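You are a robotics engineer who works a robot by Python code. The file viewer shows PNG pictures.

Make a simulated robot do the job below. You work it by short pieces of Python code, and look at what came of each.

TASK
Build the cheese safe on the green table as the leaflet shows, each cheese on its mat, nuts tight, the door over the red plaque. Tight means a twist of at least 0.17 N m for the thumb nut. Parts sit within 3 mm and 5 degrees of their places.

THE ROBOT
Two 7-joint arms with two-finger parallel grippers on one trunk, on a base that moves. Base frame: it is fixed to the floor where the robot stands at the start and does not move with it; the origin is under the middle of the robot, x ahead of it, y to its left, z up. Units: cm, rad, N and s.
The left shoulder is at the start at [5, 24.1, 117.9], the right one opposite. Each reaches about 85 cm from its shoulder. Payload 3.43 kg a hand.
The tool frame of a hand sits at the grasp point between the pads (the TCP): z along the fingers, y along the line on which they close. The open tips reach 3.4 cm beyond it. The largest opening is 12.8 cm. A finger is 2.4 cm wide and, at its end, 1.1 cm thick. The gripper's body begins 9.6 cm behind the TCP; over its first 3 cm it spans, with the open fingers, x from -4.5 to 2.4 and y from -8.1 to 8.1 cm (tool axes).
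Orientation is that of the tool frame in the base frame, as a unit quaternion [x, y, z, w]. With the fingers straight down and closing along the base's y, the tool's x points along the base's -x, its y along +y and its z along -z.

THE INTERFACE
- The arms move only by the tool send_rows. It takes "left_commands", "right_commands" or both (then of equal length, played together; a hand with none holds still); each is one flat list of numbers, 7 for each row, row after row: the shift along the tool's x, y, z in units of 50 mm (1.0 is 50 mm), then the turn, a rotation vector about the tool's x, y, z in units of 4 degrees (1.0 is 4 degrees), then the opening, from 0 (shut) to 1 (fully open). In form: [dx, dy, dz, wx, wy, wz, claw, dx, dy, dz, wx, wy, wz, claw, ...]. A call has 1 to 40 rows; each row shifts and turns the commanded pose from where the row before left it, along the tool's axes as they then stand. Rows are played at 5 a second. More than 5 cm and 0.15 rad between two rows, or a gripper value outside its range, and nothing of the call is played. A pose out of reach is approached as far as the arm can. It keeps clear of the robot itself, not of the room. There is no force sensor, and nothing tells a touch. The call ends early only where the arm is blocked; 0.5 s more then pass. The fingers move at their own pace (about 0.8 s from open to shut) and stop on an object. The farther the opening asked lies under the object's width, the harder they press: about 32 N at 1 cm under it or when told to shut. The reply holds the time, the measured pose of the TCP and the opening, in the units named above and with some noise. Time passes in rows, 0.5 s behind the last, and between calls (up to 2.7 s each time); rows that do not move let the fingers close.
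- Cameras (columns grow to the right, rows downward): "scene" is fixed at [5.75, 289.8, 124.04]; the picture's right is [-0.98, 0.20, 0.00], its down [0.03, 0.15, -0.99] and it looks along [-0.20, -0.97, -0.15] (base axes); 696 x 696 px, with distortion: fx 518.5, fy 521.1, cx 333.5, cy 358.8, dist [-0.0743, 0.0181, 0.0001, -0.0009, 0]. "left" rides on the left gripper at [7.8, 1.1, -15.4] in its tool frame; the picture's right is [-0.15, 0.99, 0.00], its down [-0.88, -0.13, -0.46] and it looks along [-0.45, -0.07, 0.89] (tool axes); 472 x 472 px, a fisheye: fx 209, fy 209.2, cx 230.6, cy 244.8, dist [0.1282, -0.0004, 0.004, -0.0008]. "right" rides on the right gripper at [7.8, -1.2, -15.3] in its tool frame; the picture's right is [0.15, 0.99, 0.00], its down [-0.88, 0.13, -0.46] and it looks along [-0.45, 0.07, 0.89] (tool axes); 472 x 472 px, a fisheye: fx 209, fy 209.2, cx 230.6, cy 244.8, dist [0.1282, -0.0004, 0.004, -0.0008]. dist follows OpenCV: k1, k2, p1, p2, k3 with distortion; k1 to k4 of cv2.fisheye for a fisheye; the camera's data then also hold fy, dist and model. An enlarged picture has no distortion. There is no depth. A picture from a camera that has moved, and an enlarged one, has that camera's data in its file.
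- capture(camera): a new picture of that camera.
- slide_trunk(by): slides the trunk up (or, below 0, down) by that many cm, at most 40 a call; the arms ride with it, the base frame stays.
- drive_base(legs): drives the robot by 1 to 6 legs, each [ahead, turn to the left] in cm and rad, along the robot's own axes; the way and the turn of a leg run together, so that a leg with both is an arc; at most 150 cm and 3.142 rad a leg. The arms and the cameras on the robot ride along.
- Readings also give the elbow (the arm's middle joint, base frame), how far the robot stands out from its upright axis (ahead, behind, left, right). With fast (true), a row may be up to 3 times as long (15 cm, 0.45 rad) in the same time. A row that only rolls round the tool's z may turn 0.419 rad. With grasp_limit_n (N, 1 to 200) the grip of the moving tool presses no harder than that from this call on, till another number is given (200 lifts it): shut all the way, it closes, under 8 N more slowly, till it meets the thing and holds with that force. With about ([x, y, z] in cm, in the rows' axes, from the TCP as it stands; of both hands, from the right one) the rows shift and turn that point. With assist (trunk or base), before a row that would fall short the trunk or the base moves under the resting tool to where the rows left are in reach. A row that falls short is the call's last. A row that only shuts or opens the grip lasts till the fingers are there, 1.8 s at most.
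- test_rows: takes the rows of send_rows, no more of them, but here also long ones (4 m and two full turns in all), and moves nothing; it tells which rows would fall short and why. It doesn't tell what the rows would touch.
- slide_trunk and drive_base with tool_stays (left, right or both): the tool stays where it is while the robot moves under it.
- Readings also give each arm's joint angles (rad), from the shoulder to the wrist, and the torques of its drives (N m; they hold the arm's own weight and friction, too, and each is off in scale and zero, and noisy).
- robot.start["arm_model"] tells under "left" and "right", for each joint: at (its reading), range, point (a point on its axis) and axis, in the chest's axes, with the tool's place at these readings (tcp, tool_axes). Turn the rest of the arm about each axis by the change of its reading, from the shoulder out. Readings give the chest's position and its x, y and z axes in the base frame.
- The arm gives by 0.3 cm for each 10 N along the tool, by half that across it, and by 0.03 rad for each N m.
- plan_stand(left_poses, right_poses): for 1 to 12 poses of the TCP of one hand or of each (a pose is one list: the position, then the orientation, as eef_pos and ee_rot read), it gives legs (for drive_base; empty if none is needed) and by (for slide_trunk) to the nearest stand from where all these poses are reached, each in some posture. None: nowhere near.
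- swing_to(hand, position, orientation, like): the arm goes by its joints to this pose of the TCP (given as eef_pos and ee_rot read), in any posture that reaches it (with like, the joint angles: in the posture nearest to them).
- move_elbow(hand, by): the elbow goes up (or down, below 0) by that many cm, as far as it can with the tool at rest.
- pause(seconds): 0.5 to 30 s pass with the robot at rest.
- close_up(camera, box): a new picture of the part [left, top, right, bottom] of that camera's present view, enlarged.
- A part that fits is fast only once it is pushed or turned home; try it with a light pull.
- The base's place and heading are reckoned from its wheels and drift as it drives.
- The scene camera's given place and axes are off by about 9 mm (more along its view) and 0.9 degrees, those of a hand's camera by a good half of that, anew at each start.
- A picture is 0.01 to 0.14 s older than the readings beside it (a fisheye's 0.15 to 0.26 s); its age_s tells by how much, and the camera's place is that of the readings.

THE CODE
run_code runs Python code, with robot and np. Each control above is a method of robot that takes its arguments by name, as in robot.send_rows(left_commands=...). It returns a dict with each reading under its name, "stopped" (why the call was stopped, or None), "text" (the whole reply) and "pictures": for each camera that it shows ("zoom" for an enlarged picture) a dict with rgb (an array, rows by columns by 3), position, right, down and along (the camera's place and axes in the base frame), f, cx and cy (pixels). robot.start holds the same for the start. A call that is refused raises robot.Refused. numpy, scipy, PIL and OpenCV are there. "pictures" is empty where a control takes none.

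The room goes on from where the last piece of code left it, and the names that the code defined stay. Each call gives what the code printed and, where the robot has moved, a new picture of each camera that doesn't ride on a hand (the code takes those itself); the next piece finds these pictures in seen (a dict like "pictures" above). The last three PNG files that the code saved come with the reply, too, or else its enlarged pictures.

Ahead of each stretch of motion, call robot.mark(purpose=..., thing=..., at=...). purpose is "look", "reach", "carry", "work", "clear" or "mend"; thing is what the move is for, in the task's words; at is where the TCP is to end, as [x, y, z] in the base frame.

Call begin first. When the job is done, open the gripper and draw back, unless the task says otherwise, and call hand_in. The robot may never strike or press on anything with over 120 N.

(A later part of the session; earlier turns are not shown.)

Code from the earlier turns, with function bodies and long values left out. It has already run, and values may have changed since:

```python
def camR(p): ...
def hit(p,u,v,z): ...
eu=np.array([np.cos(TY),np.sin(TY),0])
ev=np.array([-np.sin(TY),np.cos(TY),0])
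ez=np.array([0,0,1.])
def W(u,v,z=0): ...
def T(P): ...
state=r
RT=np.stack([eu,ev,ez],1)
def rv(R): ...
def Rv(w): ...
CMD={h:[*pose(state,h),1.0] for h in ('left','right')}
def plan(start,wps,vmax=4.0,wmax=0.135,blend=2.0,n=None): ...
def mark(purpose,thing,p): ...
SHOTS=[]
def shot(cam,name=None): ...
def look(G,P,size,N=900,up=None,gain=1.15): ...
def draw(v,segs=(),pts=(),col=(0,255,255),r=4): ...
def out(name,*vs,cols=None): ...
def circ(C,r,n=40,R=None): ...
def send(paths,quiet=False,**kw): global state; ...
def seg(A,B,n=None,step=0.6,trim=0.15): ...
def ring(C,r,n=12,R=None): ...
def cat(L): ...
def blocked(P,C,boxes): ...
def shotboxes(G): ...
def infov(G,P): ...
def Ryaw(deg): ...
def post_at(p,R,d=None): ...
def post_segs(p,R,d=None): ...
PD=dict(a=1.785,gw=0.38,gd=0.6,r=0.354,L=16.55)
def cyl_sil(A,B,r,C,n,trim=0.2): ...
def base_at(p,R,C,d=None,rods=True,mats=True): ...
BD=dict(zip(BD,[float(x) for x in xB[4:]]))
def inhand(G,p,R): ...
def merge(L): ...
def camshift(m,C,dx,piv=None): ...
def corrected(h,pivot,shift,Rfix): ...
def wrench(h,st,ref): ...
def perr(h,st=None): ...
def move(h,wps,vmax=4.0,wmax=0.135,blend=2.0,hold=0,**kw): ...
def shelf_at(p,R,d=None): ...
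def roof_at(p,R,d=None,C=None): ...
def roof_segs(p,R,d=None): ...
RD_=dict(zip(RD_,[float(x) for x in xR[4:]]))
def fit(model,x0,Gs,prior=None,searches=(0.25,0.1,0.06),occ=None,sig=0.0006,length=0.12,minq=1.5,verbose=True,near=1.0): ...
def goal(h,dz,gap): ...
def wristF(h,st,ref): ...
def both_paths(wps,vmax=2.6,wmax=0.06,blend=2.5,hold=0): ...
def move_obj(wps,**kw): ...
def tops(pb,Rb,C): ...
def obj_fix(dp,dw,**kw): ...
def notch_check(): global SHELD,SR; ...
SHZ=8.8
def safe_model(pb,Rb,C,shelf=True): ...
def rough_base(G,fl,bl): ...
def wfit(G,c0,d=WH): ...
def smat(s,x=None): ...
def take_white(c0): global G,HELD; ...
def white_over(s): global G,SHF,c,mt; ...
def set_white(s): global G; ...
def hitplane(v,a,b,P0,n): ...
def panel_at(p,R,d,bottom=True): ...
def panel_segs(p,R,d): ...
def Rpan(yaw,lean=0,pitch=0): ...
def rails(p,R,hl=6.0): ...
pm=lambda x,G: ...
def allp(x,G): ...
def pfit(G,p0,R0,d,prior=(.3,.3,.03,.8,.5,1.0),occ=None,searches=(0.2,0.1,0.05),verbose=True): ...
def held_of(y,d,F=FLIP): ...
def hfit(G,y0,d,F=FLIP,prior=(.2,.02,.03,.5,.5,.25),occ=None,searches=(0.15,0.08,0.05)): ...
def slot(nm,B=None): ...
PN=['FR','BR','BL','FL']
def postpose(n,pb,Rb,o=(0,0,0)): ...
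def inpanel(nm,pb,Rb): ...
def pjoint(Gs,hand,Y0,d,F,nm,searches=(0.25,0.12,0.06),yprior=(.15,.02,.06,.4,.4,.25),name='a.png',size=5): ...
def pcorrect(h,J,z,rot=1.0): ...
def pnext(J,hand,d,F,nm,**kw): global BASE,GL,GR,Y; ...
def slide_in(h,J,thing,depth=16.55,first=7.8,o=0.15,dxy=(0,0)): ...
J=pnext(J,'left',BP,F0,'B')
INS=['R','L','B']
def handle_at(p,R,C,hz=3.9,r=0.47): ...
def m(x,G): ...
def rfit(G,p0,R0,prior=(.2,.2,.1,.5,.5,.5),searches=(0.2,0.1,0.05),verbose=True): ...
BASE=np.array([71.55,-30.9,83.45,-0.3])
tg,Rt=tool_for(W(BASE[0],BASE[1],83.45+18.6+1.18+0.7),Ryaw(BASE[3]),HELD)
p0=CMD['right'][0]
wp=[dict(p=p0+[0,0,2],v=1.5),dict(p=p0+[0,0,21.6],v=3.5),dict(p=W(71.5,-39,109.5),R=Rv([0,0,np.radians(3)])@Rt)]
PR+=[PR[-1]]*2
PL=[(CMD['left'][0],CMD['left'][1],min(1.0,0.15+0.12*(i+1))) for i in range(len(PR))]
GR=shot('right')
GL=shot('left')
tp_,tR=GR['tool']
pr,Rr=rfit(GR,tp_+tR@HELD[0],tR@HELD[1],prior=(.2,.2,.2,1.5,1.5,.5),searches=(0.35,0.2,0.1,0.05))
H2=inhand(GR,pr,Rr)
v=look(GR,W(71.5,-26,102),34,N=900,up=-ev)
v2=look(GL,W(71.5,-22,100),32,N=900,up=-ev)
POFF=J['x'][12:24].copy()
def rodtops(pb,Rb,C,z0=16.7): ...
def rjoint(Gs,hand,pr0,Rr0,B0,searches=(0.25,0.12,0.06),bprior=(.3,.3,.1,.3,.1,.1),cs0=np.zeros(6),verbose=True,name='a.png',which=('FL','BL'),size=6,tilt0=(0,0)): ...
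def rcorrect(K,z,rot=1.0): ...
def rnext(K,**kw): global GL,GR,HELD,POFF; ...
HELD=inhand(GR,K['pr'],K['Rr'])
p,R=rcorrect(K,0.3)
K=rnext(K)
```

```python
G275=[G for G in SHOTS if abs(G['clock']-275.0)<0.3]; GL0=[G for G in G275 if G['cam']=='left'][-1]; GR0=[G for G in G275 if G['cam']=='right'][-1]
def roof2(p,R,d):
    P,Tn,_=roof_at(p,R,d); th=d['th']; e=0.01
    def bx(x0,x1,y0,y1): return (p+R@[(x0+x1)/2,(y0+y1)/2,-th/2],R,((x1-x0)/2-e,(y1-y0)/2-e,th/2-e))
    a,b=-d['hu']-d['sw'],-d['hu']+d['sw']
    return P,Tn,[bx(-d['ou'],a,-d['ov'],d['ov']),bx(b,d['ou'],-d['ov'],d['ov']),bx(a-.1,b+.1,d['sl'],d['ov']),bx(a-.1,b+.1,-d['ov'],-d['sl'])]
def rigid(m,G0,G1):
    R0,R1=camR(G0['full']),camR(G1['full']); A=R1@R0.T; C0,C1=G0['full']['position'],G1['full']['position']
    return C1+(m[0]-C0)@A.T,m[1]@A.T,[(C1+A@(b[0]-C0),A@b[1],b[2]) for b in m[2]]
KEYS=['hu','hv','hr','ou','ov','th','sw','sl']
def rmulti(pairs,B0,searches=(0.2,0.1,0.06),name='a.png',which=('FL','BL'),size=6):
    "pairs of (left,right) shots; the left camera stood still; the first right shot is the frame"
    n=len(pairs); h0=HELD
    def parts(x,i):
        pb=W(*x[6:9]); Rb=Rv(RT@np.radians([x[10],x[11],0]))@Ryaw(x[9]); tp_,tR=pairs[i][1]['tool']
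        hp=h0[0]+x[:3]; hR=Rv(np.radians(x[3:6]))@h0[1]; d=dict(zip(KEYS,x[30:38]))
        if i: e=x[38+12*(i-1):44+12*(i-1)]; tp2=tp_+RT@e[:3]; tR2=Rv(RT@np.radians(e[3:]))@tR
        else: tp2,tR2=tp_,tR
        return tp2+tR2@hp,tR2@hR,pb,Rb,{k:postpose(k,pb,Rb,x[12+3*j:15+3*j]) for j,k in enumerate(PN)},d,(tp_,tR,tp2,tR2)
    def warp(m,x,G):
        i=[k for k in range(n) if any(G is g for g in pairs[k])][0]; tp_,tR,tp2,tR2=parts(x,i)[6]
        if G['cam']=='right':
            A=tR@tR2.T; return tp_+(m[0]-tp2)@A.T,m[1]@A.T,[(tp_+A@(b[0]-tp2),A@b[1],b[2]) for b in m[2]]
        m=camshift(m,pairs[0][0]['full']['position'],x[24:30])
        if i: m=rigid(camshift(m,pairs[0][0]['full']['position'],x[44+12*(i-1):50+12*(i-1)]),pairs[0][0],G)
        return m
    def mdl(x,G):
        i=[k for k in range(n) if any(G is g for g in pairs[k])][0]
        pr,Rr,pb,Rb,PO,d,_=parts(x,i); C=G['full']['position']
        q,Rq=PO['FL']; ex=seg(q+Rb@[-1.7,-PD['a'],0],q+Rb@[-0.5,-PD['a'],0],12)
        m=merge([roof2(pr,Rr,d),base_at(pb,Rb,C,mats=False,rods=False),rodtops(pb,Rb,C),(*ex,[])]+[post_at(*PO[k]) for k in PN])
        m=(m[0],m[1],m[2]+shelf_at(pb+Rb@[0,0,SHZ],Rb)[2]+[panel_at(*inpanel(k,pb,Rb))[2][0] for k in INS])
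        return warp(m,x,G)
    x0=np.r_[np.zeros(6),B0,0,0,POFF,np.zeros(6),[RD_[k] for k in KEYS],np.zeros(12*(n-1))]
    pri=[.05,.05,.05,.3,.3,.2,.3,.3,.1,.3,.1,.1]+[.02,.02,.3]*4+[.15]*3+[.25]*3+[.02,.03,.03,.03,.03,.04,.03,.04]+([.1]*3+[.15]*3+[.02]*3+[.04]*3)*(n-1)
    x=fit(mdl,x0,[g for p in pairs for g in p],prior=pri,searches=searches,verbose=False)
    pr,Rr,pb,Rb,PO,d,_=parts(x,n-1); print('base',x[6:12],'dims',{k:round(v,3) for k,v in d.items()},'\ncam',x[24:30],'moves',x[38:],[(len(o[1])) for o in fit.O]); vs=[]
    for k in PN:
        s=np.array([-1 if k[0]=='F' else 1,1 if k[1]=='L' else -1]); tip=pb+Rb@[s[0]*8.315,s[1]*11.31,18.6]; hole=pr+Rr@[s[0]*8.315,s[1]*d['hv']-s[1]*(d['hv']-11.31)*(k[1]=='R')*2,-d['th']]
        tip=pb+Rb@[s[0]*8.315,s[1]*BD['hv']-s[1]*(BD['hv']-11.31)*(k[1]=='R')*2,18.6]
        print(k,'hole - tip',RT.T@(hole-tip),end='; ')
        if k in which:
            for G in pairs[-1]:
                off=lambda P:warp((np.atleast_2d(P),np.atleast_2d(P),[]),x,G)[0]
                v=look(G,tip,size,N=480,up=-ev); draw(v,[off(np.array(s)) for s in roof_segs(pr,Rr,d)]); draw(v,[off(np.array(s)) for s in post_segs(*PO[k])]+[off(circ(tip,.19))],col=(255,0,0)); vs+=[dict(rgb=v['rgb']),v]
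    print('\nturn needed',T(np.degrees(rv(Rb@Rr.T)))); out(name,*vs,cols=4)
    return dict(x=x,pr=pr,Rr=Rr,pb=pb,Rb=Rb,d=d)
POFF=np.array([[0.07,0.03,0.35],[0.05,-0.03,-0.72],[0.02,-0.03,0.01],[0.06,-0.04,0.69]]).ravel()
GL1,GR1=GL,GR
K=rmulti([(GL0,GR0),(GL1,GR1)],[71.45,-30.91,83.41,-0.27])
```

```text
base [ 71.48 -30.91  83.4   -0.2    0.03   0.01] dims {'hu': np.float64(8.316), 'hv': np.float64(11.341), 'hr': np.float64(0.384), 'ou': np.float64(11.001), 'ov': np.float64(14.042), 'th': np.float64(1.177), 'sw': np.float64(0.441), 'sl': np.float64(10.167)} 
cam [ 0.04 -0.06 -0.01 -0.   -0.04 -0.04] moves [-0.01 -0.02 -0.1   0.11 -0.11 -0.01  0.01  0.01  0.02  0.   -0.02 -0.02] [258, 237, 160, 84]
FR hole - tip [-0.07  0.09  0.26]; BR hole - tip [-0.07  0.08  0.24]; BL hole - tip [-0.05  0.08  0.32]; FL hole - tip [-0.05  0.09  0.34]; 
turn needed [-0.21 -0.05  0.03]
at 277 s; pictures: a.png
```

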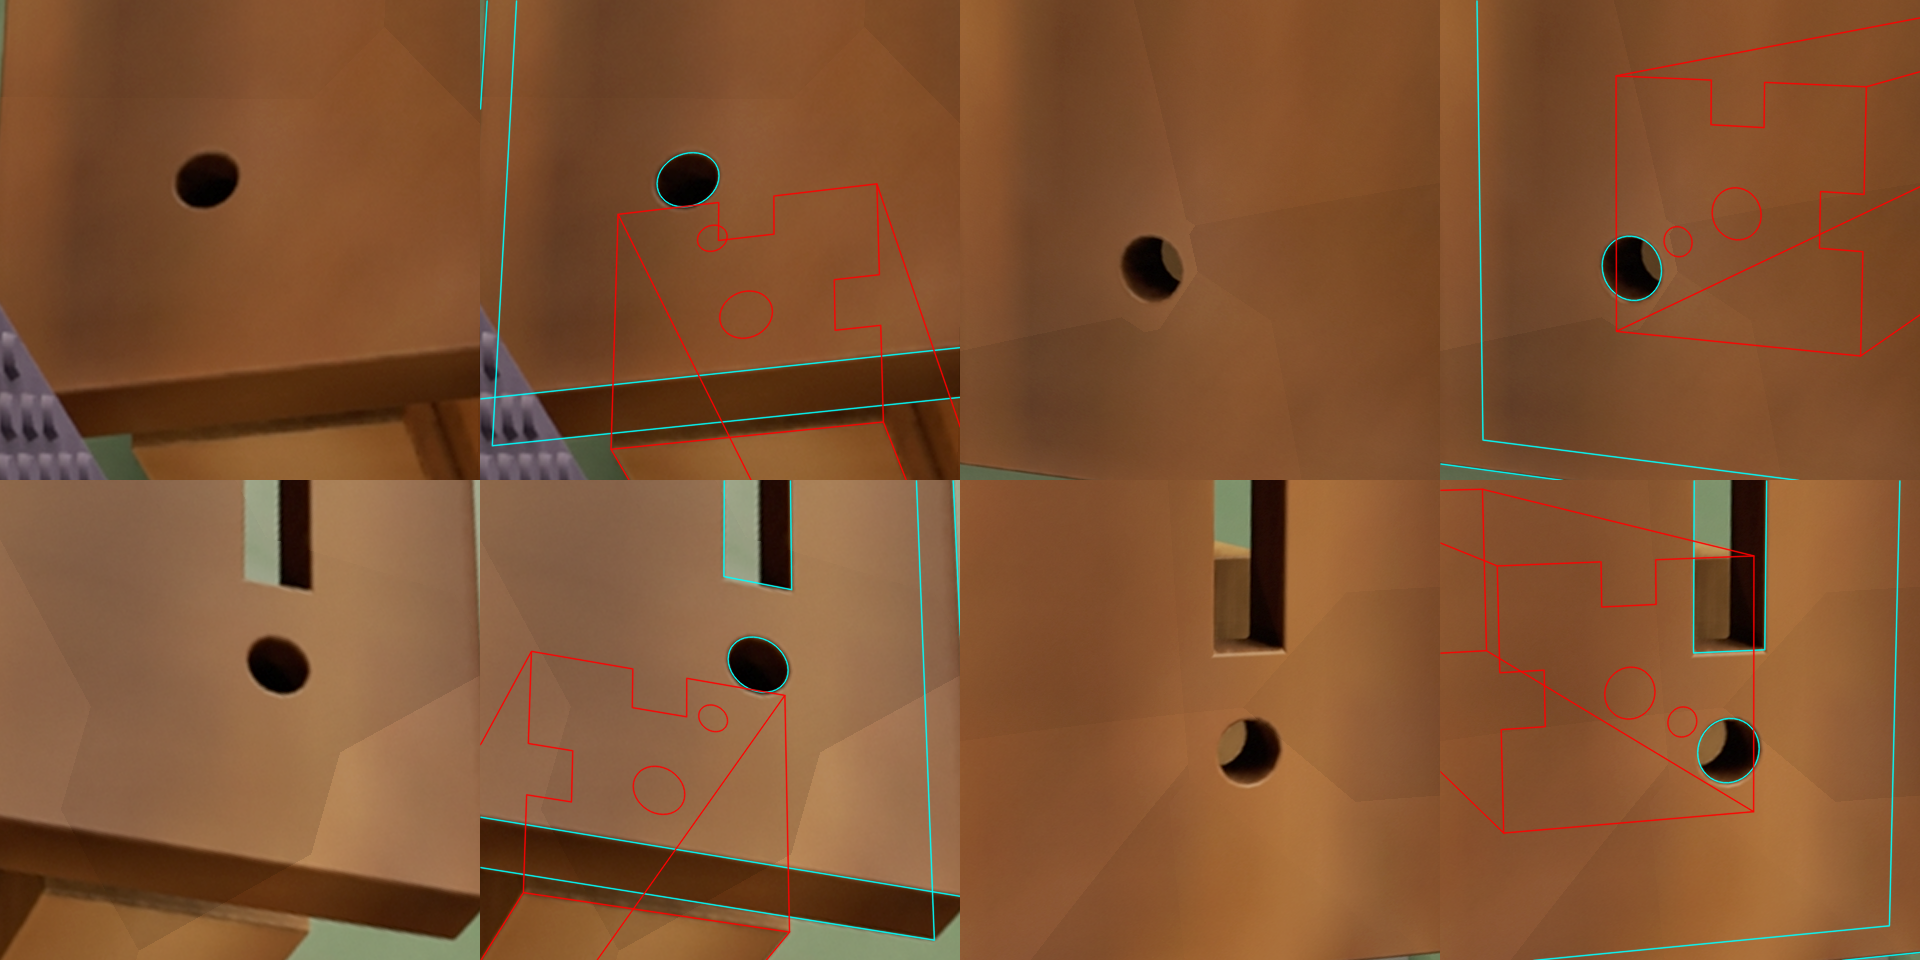

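```python
ref=state; e0=perr('right')
p,R=corrected('right',W(71.43,-30.88,102.4),RT@[0.055,-0.075,-0.05],Rv(RT@np.radians([-0.15,-0.03,0.02])))
ok=move('right',[dict(p=p,R=R,n=1),dict(p=p-[0,0,0.65],n=2)],blend=0.01,hold=2)
print('lag',perr('right')-e0,'wrench',wrench('right',state,ref))
GL2,GR2=shot('left'),shot('right')
K=rmulti([(GL0,GR0),(GL2,GR2)],[71.47,-30.91,83.41,-0.22])
```

```text
t 278.0 rows 6 chest z 118.09
right T [ 71.51 -31.01 107.19] psi 89.7 open 0.96 | err [ 0.15 -0.06 -0.05] deg [0.21 0.05 0.04] q [2.004, 0.049, -1.761, 1.279, -1.115, 1.545, -0.401] tau [15.23, 2.04, 7.47, -3.65, -0.07, -0.01, 0.01]
lag [ 0.   -0.05 -0.11] wrench (array([-1.57, -1.11, -0.9 ]), array([ 0.3 , -0.39,  0.01]))
base [ 71.47 -30.9   83.4   -0.21   0.04   0.01] dims {'hu': np.float64(8.313), 'hv': np.float64(11.344), 'hr': np.float64(0.381), 'ou': np.float64(10.995), 'ov': np.float64(14.038), 'th': np.float64(1.178), 'sw': np.float64(0.44), 'sl': np.float64(10.167)} 
cam [ 0.04 -0.05 -0.03 -0.02 -0.04 -0.02] moves [-0.05  0.03 -0.05  0.06 -0.02 -0.05  0.    0.    0.   -0.01 -0.01 -0.  ] [259, 237, 148, 83]
FR hole - tip [-0.01  0.08 -0.41]; BR hole - tip [-0.01  0.07 -0.46]; BL hole - tip [ 0.01  0.07 -0.38]; FL hole - tip [ 0.01  0.08 -0.34]; 
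turn needed [-0.2  -0.15  0.03]
at 278 s; pictures: scene, a.png
```

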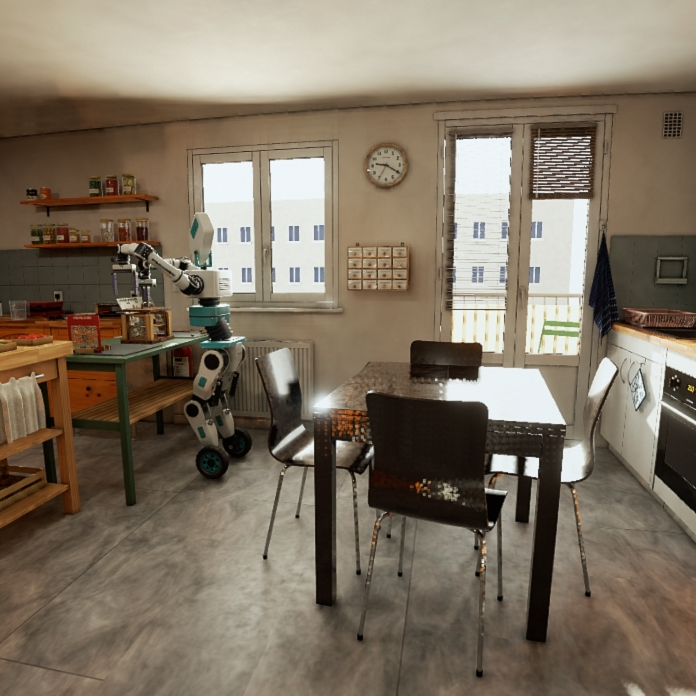

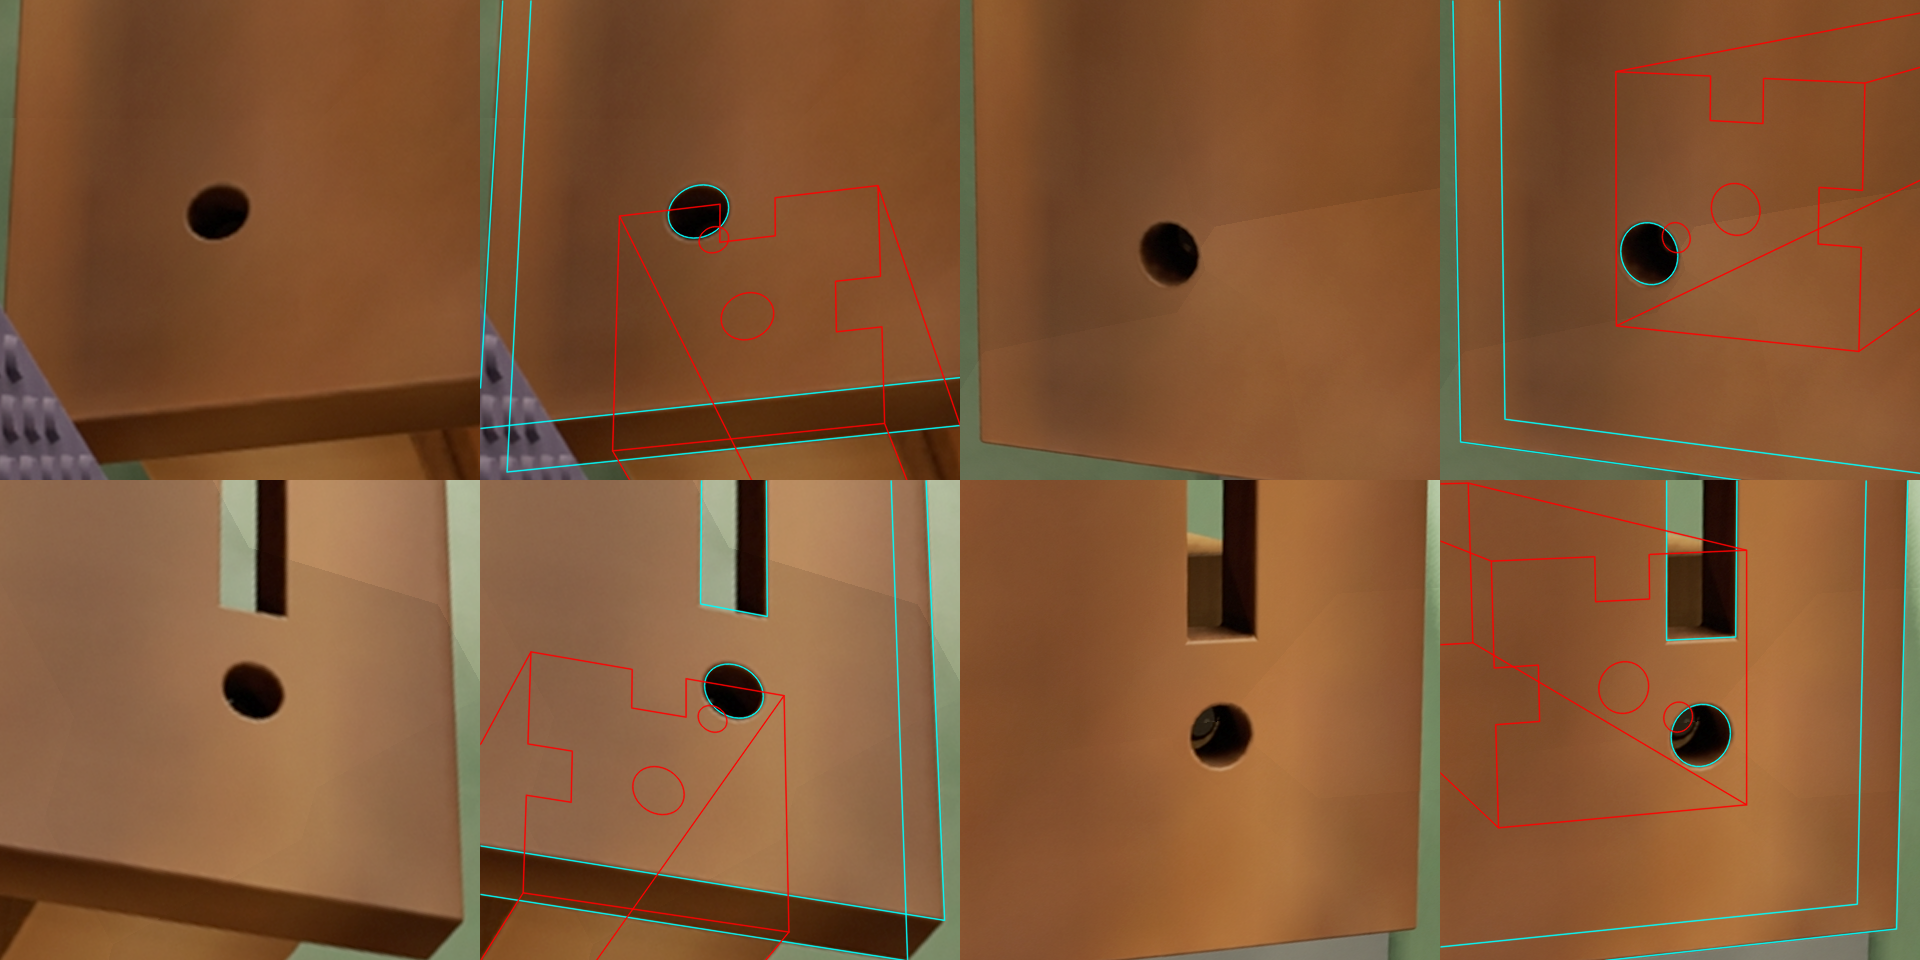

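```python
print(state['clock'],T(CMD['right'][0]))
if abs(state['clock']-278.0)<0.3:
    ref=state; e0=perr('right')
    p,R=corrected('right',W(71.47,-30.9,101.7),RT@[0,-0.05,0],Rv(RT@np.radians([-0.1,-0.08,0.0])))
    ok=move('right',[dict(p=p-[0,0,0.75],R=R,n=2)],blend=0.01,hold=2)
    print('lag',perr('right')-e0,'wrench',wrench('right',state,ref))
GL3,GR3=shot('left'),shot('right')
K=rmulti([(GL0,GR0),(GL3,GR3)],[71.47,-30.91,83.41,-0.22],size=3)
```

```text
278.0 [ 71.37 -30.95 107.24]
t 279.1 rows 5 chest z 118.09
right T [ 71.5  -30.83 106.59] psi 89.7 open 0.96 | err [0.14 0.16 0.1 ] deg [-0.23 -0.07  0.04] q [1.995, 0.044, -1.77, 1.288, -1.126, 1.536, -0.393] tau [15.23, 2.55, 7.6, -3.64, 0.0, 0.02, 0.0]
lag [-0.01  0.22  0.15] wrench (array([ 0.78,  1.59, -0.13]), array([-0.42,  0.07, -0.03]))
base [ 71.47 -30.91  83.41  -0.25   0.05  -0.01] dims {'hu': np.float64(8.308), 'hv': np.float64(11.349), 'hr': np.float64(0.382), 'ou': np.float64(10.99), 'ov': np.float64(14.034), 'th': np.float64(1.183), 'sw': np.float64(0.44), 'sl': np.float64(10.165)} 
cam [ 0.04 -0.07 -0.02  0.03 -0.04 -0.02] moves [-0.15  0.03 -0.16 -0.06  0.08 -0.04 -0.   -0.01  0.04 -0.01 -0.01 -0.  ] [258, 237, 161, 94]
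FR hole - tip [-0.03  0.08 -1.07]; BR hole - tip [-0.03  0.08 -1.1 ]; BL hole - tip [-0.03  0.08 -1.3 ]; FL hole - tip [-0.03  0.08 -1.27]; 
turn needed [ 0.5  -0.09  0.  ]
at 279 s; pictures: scene, a.png
```

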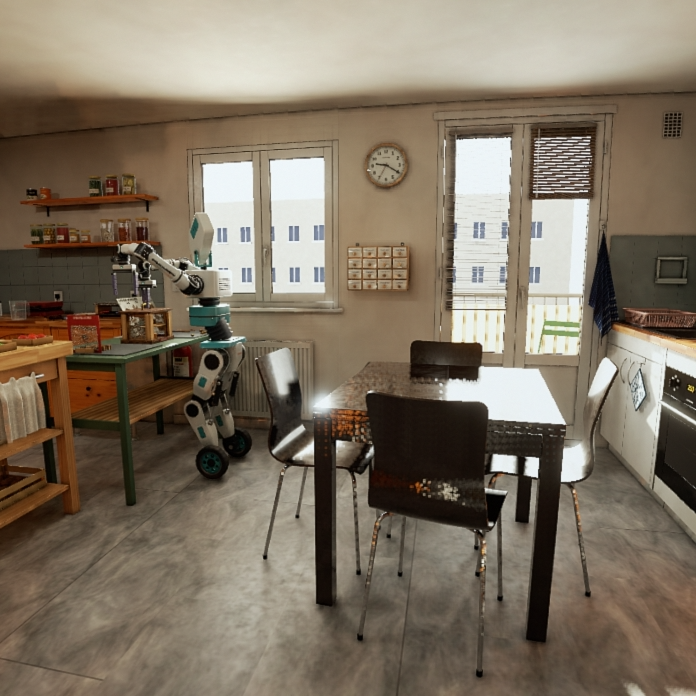

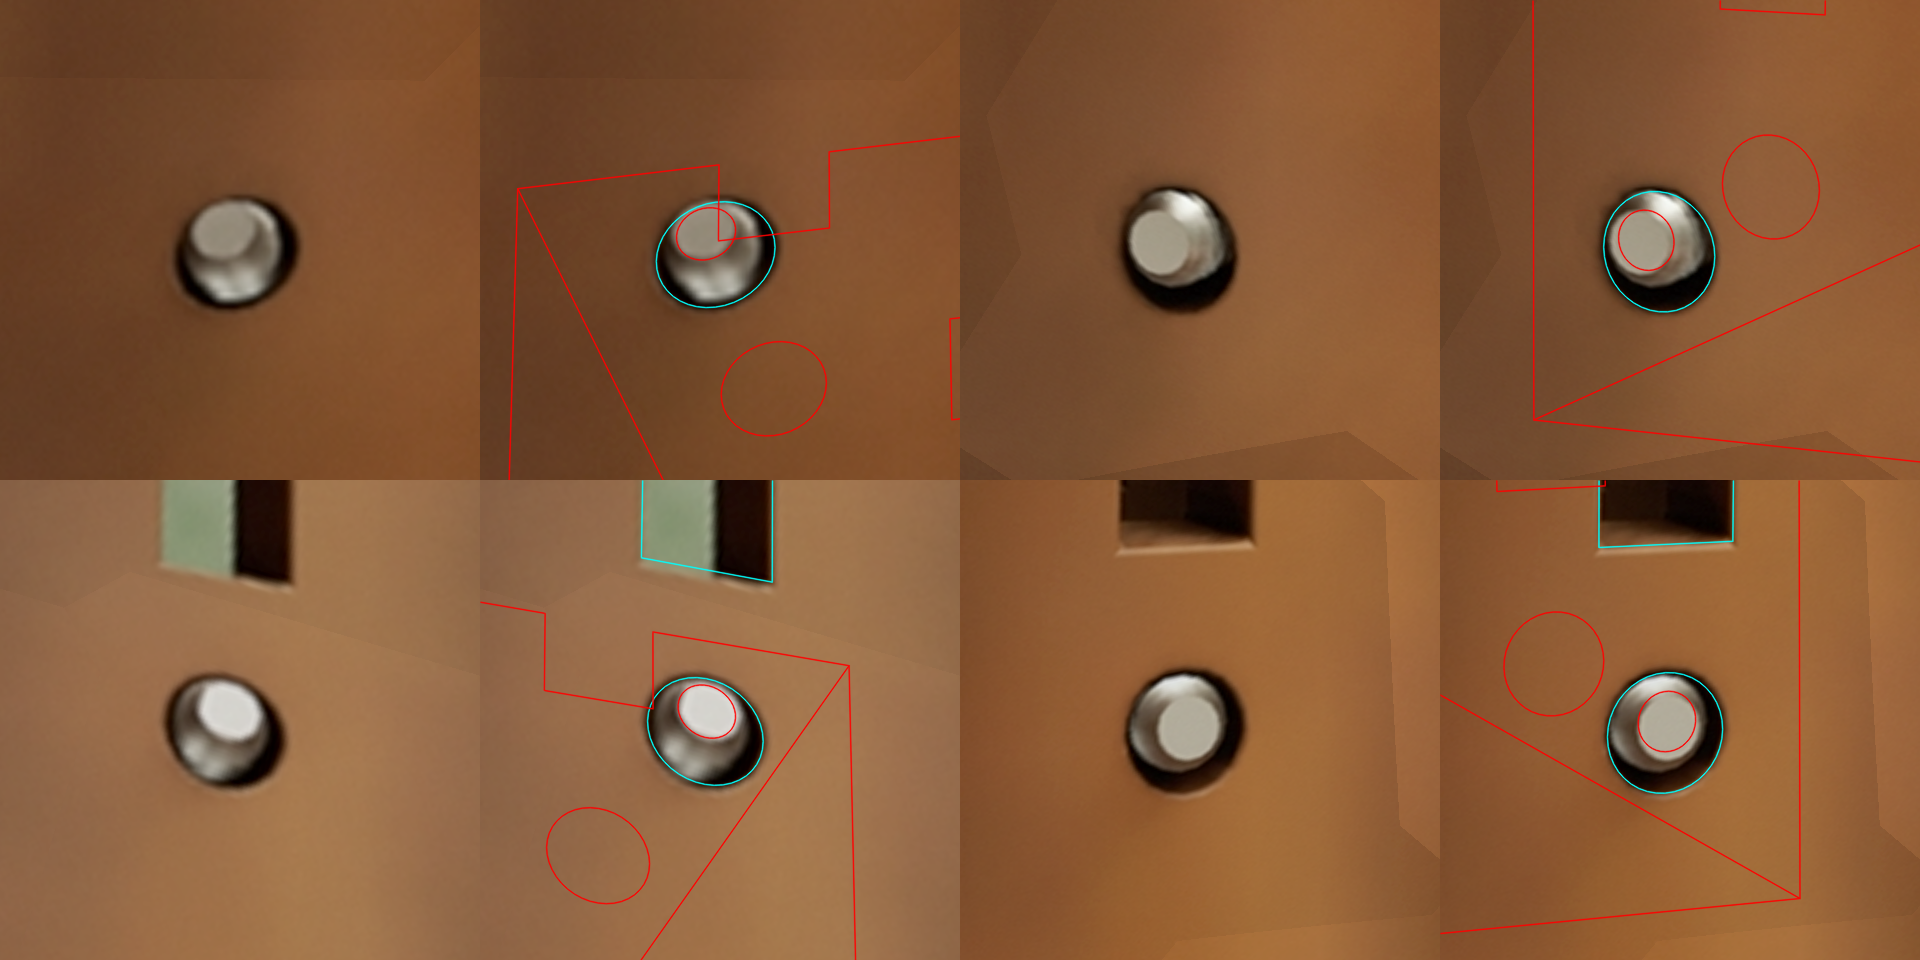

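```python
ref=state; e0=perr('right')
p,R=corrected('right',W(71.47,-30.9,100.9),RT@[0.025,-0.09,0],Rv(RT@np.radians([0.25,0,0.0])))
ok=move('right',[dict(p=p,R=R,n=1)],blend=0.01,hold=2)
print('lag',perr('right')-e0,'wrench',wrench('right',state,ref))
GL3,GR3=shot('left'),shot('right')
K=rmulti([(GL0,GR0),(GL3,GR3)],[71.47,-30.91,83.41,-0.22],size=3)
```

```text
t 280.1 rows 4 chest z 118.09
right T [ 71.49 -31.2  106.59] psi 89.7 open 0.96 | err [ 0.11 -0.1   0.1 ] deg [0.06 0.13 0.04] q [1.993, 0.056, -1.766, 1.295, -1.124, 1.531, -0.394] tau [15.0, 1.56, 7.35, -3.72, -0.09, 0.11, -0.04]
lag [-0.04 -0.26  0.  ] wrench (array([-2.33, -3.36,  0.11]), array([ 0.94, -0.48, -0.03]))
base [ 71.48 -30.9   83.4   -0.22   0.05  -0.01] dims {'hu': np.float64(8.309), 'hv': np.float64(11.346), 'hr': np.float64(0.385), 'ou': np.float64(10.992), 'ov': np.float64(14.035), 'th': np.float64(1.181), 'sw': np.float64(0.44), 'sl': np.float64(10.168)} 
cam [ 0.04 -0.05 -0.03 -0.02 -0.03  0.  ] moves [-0.07  0.09 -0.07  0.06 -0.03  0.    0.    0.    0.    0.   -0.01  0.  ] [259, 237, 148, 79]
FR hole - tip [-0.05 -0.08 -1.12]; BR hole - tip [-0.05 -0.1  -1.16]; BL hole - tip [-0.02 -0.1  -1.11]; FL hole - tip [-0.02 -0.08 -1.07]; 
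turn needed [-0.13 -0.15  0.08]
at 280 s; pictures: scene, a.png
```

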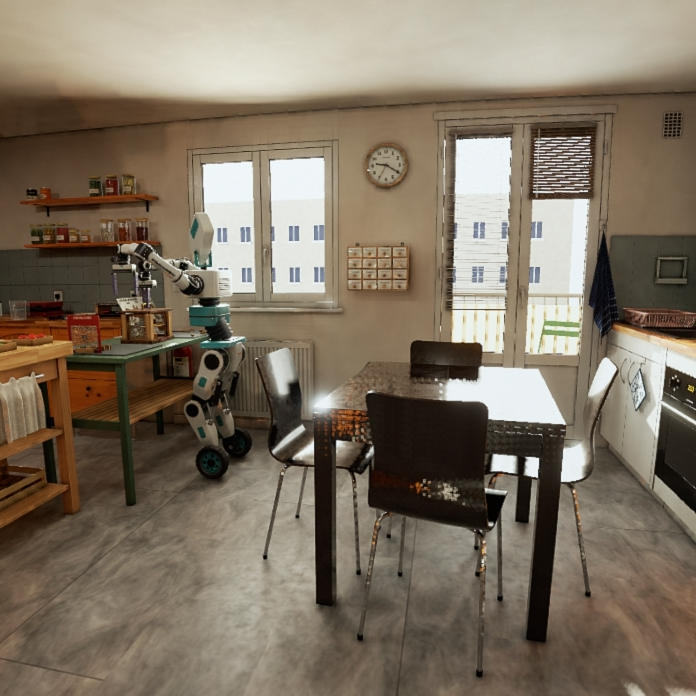

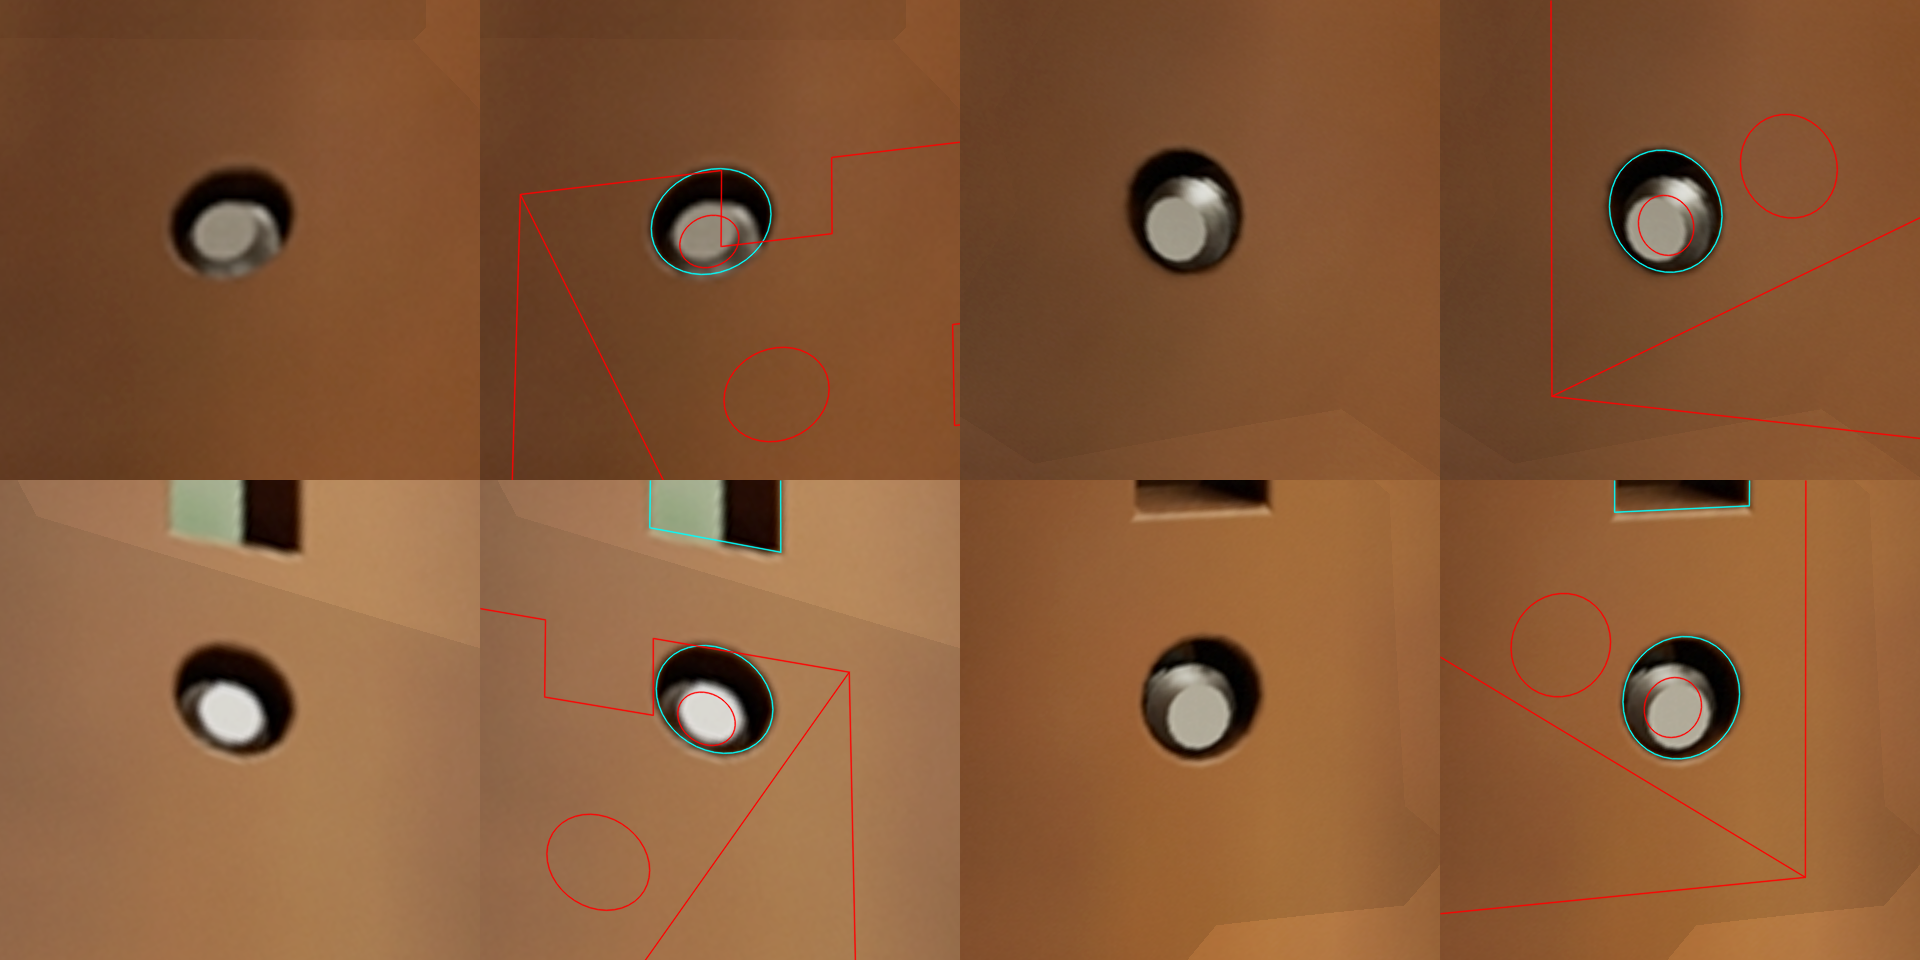

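```python
ref=state; e0=perr('right')
p=CMD['right'][0]+RT@[0.025,0.06,-0.05]
ok=move('right',[dict(p=p,n=1),dict(p=p-[0,0,0.52],n=2)],blend=0.01,hold=1)
lag=perr('right')-e0; F=wrench('right',state,ref); print('lag',lag,'wrench',F)
if ok and lag[2]<0.15 and F[0][2]<3:
    ok=move('right',[dict(p=p-[0,0,1.0],n=1)],blend=0.01,hold=2)
    lag=perr('right')-e0; F=wrench('right',state,ref); print('lag',lag,'wrench',F)
GL3,GR3=shot('left'),shot('right')
K=rmulti([(GL0,GR0),(GL3,GR3)],[71.47,-30.91,83.41,-0.22],size=5)
```

```text
t 281.1 rows 5 chest z 118.09
right T [ 71.56 -31.16 105.98] psi 89.7 open 0.96 | err [ 0.15 -0.12  0.06] deg [-0.03  0.19  0.04] q [1.983, 0.052, -1.772, 1.297, -1.131, 1.524, -0.393] tau [15.21, 1.68, 7.57, -3.68, -0.09, -0.13, 0.03]
lag [ 0.04 -0.02 -0.04] wrench (array([1.08, 0.57, 0.06]), array([-0.34,  0.36,  0.07]))
t 282.1 rows 4 chest z 118.09
right T [ 71.6  -31.1  105.67] psi 89.7 open 0.96 | err [ 0.19 -0.06  0.23] deg [0.06 0.13 0.04] q [1.977, 0.052, -1.775, 1.3, -1.134, 1.517, -0.391] tau [13.71, 1.57, 6.21, -2.44, -0.02, -0.35, -0.03]
lag [0.08 0.04 0.13] wrench (array([5.15, 4.02, 5.4 ]), array([-1.2 ,  1.46,  0.07]))
base [ 71.46 -30.9   83.39  -0.22   0.04   0.05] dims {'hu': np.float64(8.325), 'hv': np.float64(11.335), 'hr': np.float64(0.383), 'ou': np.float64(11.004), 'ov': np.float64(14.045), 'th': np.float64(1.185), 'sw': np.float64(0.439), 'sl': np.float64(10.169)} 
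cam [ 0.01 -0.09  0.    0.03 -0.1  -0.05] moves [-0.11  0.01 -0.21 -0.04 -0.1   0.01  0.01 -0.01  0.02  0.02 -0.02  0.03] [258, 237, 176, 103]
FR hole - tip [ 0.06 -0.05 -2.09]; BR hole - tip [ 0.06 -0.06 -2.13]; BL hole - tip [ 0.07 -0.06 -2.13]; FL hole - tip [ 0.07 -0.05 -2.09]; 
turn needed [-0.   -0.11  0.02]
at 282 s; pictures: scene, a.png
```

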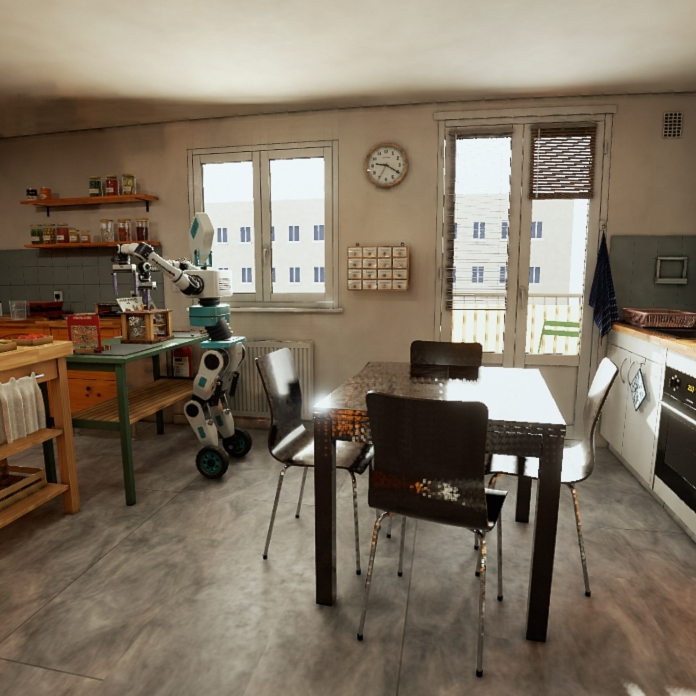

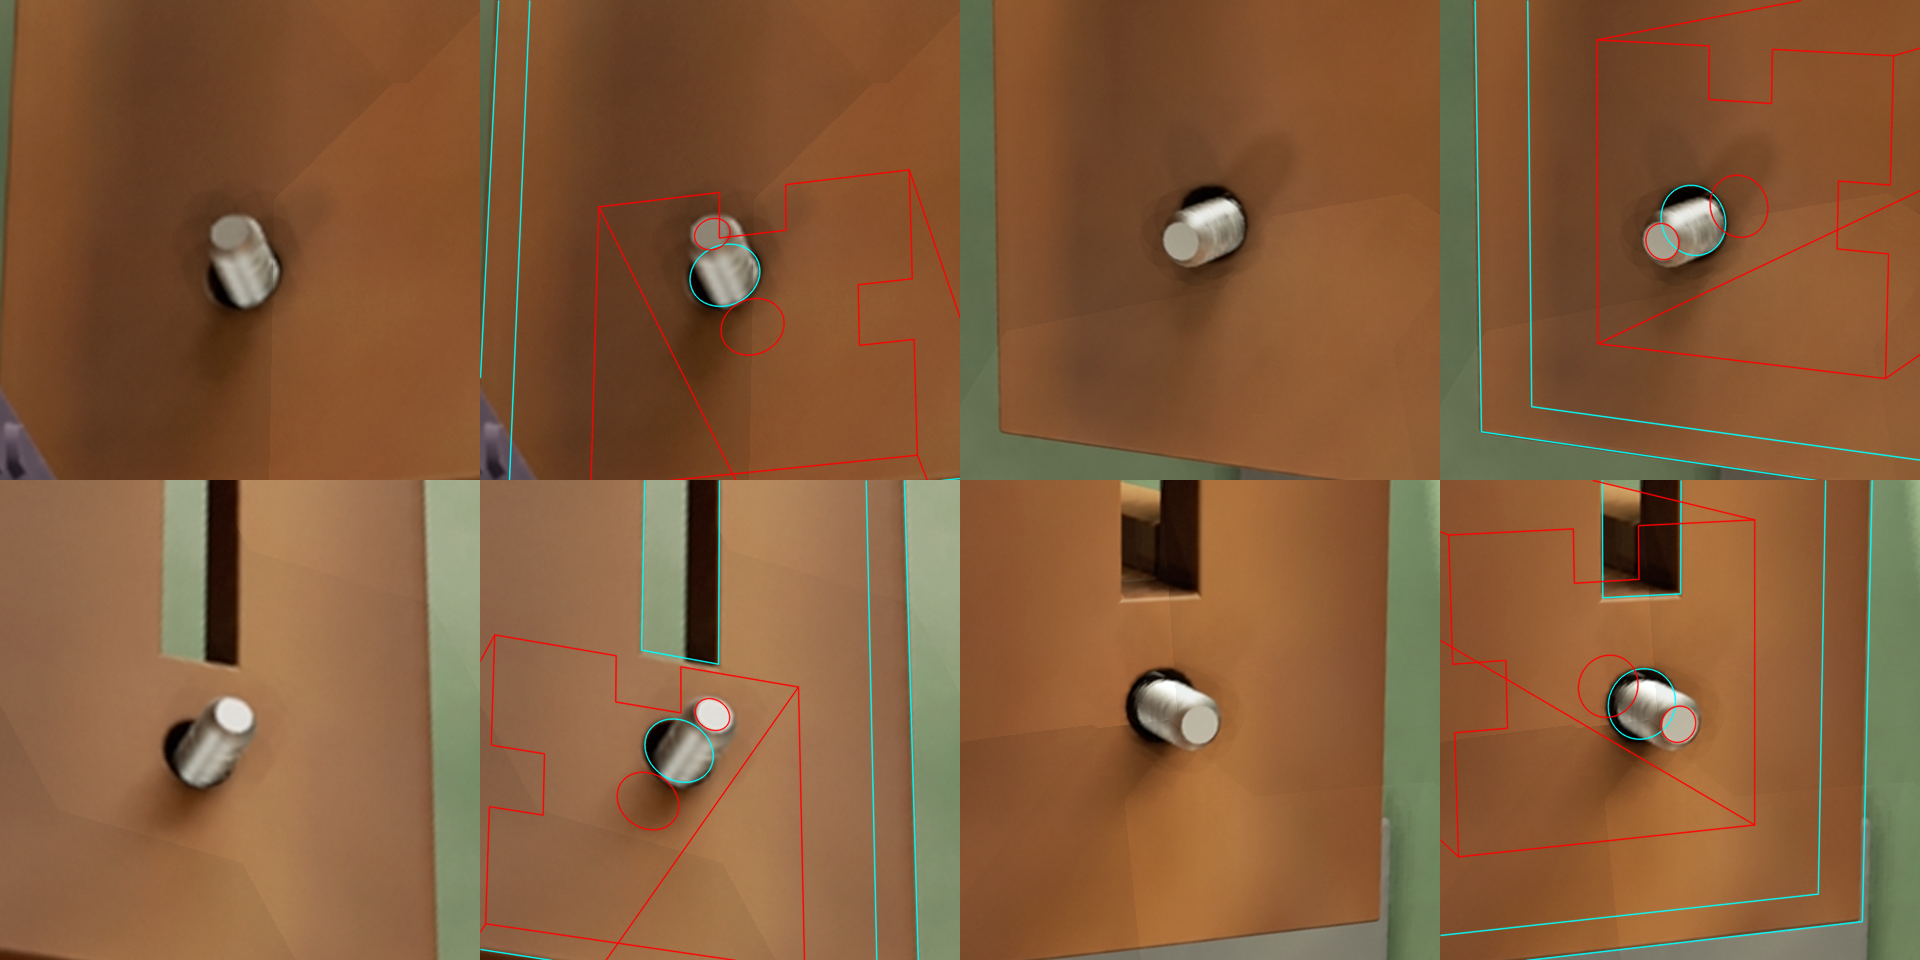

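```python
RD_=dict(hu=8.315,hv=11.335,hr=0.383,ou=11.0,ov=14.04,th=1.185,sw=0.44,sl=10.168)
BASE=np.array([71.47,-30.9,83.42,-0.22])
GN=[G for G in SHOTS if G['cam']=='right' and abs(G['clock']-265.5)<0.3][-1]
vv=look(GN,W(66,-61,84),48,N=1300,up=eu)
px=[(437,1050),(809,1085),(930,1077),(1151,891)]
NUT=[hit(vv,*q,84.3) for q in px]; print([T(n) for n in NUT])
vs=[look(GN,n,4.5,N=480,up=eu) for n in NUT]
# the same nuts in other pictures
oth=[G for G in SHOTS if G['cam']!='scene' and G['clock']>180 and G is not GN]
best=[]
for G in oth:
    C=G['full']['position']
    for i,n in enumerate(NUT):
        if infov(G,n[None])[0] and not blocked(n[None],C,shotboxes(G))[0]:
            d=n-C; best.append((round(np.degrees(np.arctan2(np.linalg.norm(d[:2]),-d[2]))),round(np.linalg.norm(d)),G['cam'],G['clock'],i,G))
best.sort(key=lambda b:-b[0]); print([b[:5] for b in best[:25]])
out('a.png',*vs)
```

```text
[array([ 51.67, -53.45,  84.3 ]), array([ 50.63, -66.58,  84.3 ]), array([ 50.95, -70.75,  84.3 ]), array([ 57.32, -78.57,  84.3 ])]
[(62, 64, 'left', 248.5, 2), (60, 61, 'left', 248.5, 1), (54, 52, 'left', 248.5, 0), (53, 77, 'left', 244.1, 3), (52, 78, 'left', 241.5, 3), (52, 78, 'left', 242.6, 3), (51, 50, 'left', 230.3, 3), (51, 74, 'left', 244.1, 2), (50, 74, 'left', 241.5, 2), (50, 74, 'left', 242.6, 2), (49, 71, 'left', 244.1, 1), (48, 72, 'left', 241.5, 1), (48, 71, 'left', 242.6, 1), (48, 71, 'left', 258.8, 1), (47, 45, 'left', 230.3, 2), (45, 55, 'left', 227.7, 3), (45, 27, 'right', 268.3, 3), (45, 27, 'right', 269.0, 3), (44, 43, 'left', 230.3, 1), (42, 63, 'left', 242.6, 0), (42, 63, 'left', 244.1, 0), (42, 63, 'left', 260.0, 0), (42, 63, 'left', 261.0, 0), (42, 53, 'right', 276.7, 0), (41, 51, 'left', 227.7, 2)]
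at 282 s; pictures: a.png
```

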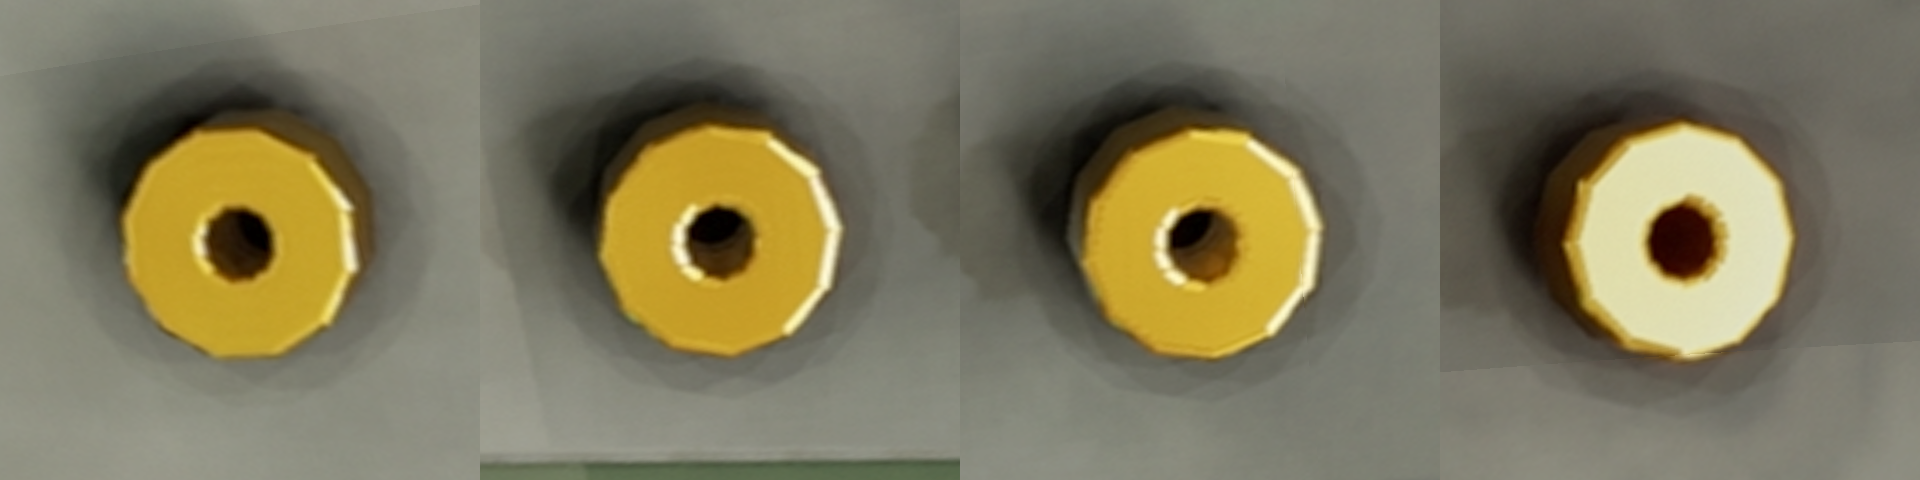

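```python
sel=[b for b in best if (b[2],b[3],b[4]) in [('right',268.3,3),('right',269.0,3),('left',230.3,0),('left',230.3,1),('left',248.5,0)]]
vs=[look(b[5],NUT[b[4]]-[0,0,.8],5,N=400,up=ez) for b in sel]; print([b[:5] for b in sel])
Gs=shot('scene'); vs.append(look(Gs,NUT[0],14,N=400,up=ez))
out('a.png',*vs,cols=3)
for G in SHOTS:
    if G['cam']=='right' and G['clock']<100 and len(G['tiles'])>5: print(G['clock'],len(G['tiles']),G['name'],end=' | ')
```

```text
[(54, 52, 'left', 248.5, 0), (45, 27, 'right', 268.3, 3), (45, 27, 'right', 269.0, 3), (44, 43, 'left', 230.3, 1), (31, 36, 'left', 230.3, 0)]
19.8 8 None | 20.6 8 None | 21.5 9 None | 38.7 6 None | 47.3 7 None | 60.4 7 None | 90.2 11 None | 92.3 10 None | 96.1 7 None | 97.4 26 None |
at 282 s; pictures: a.png
```

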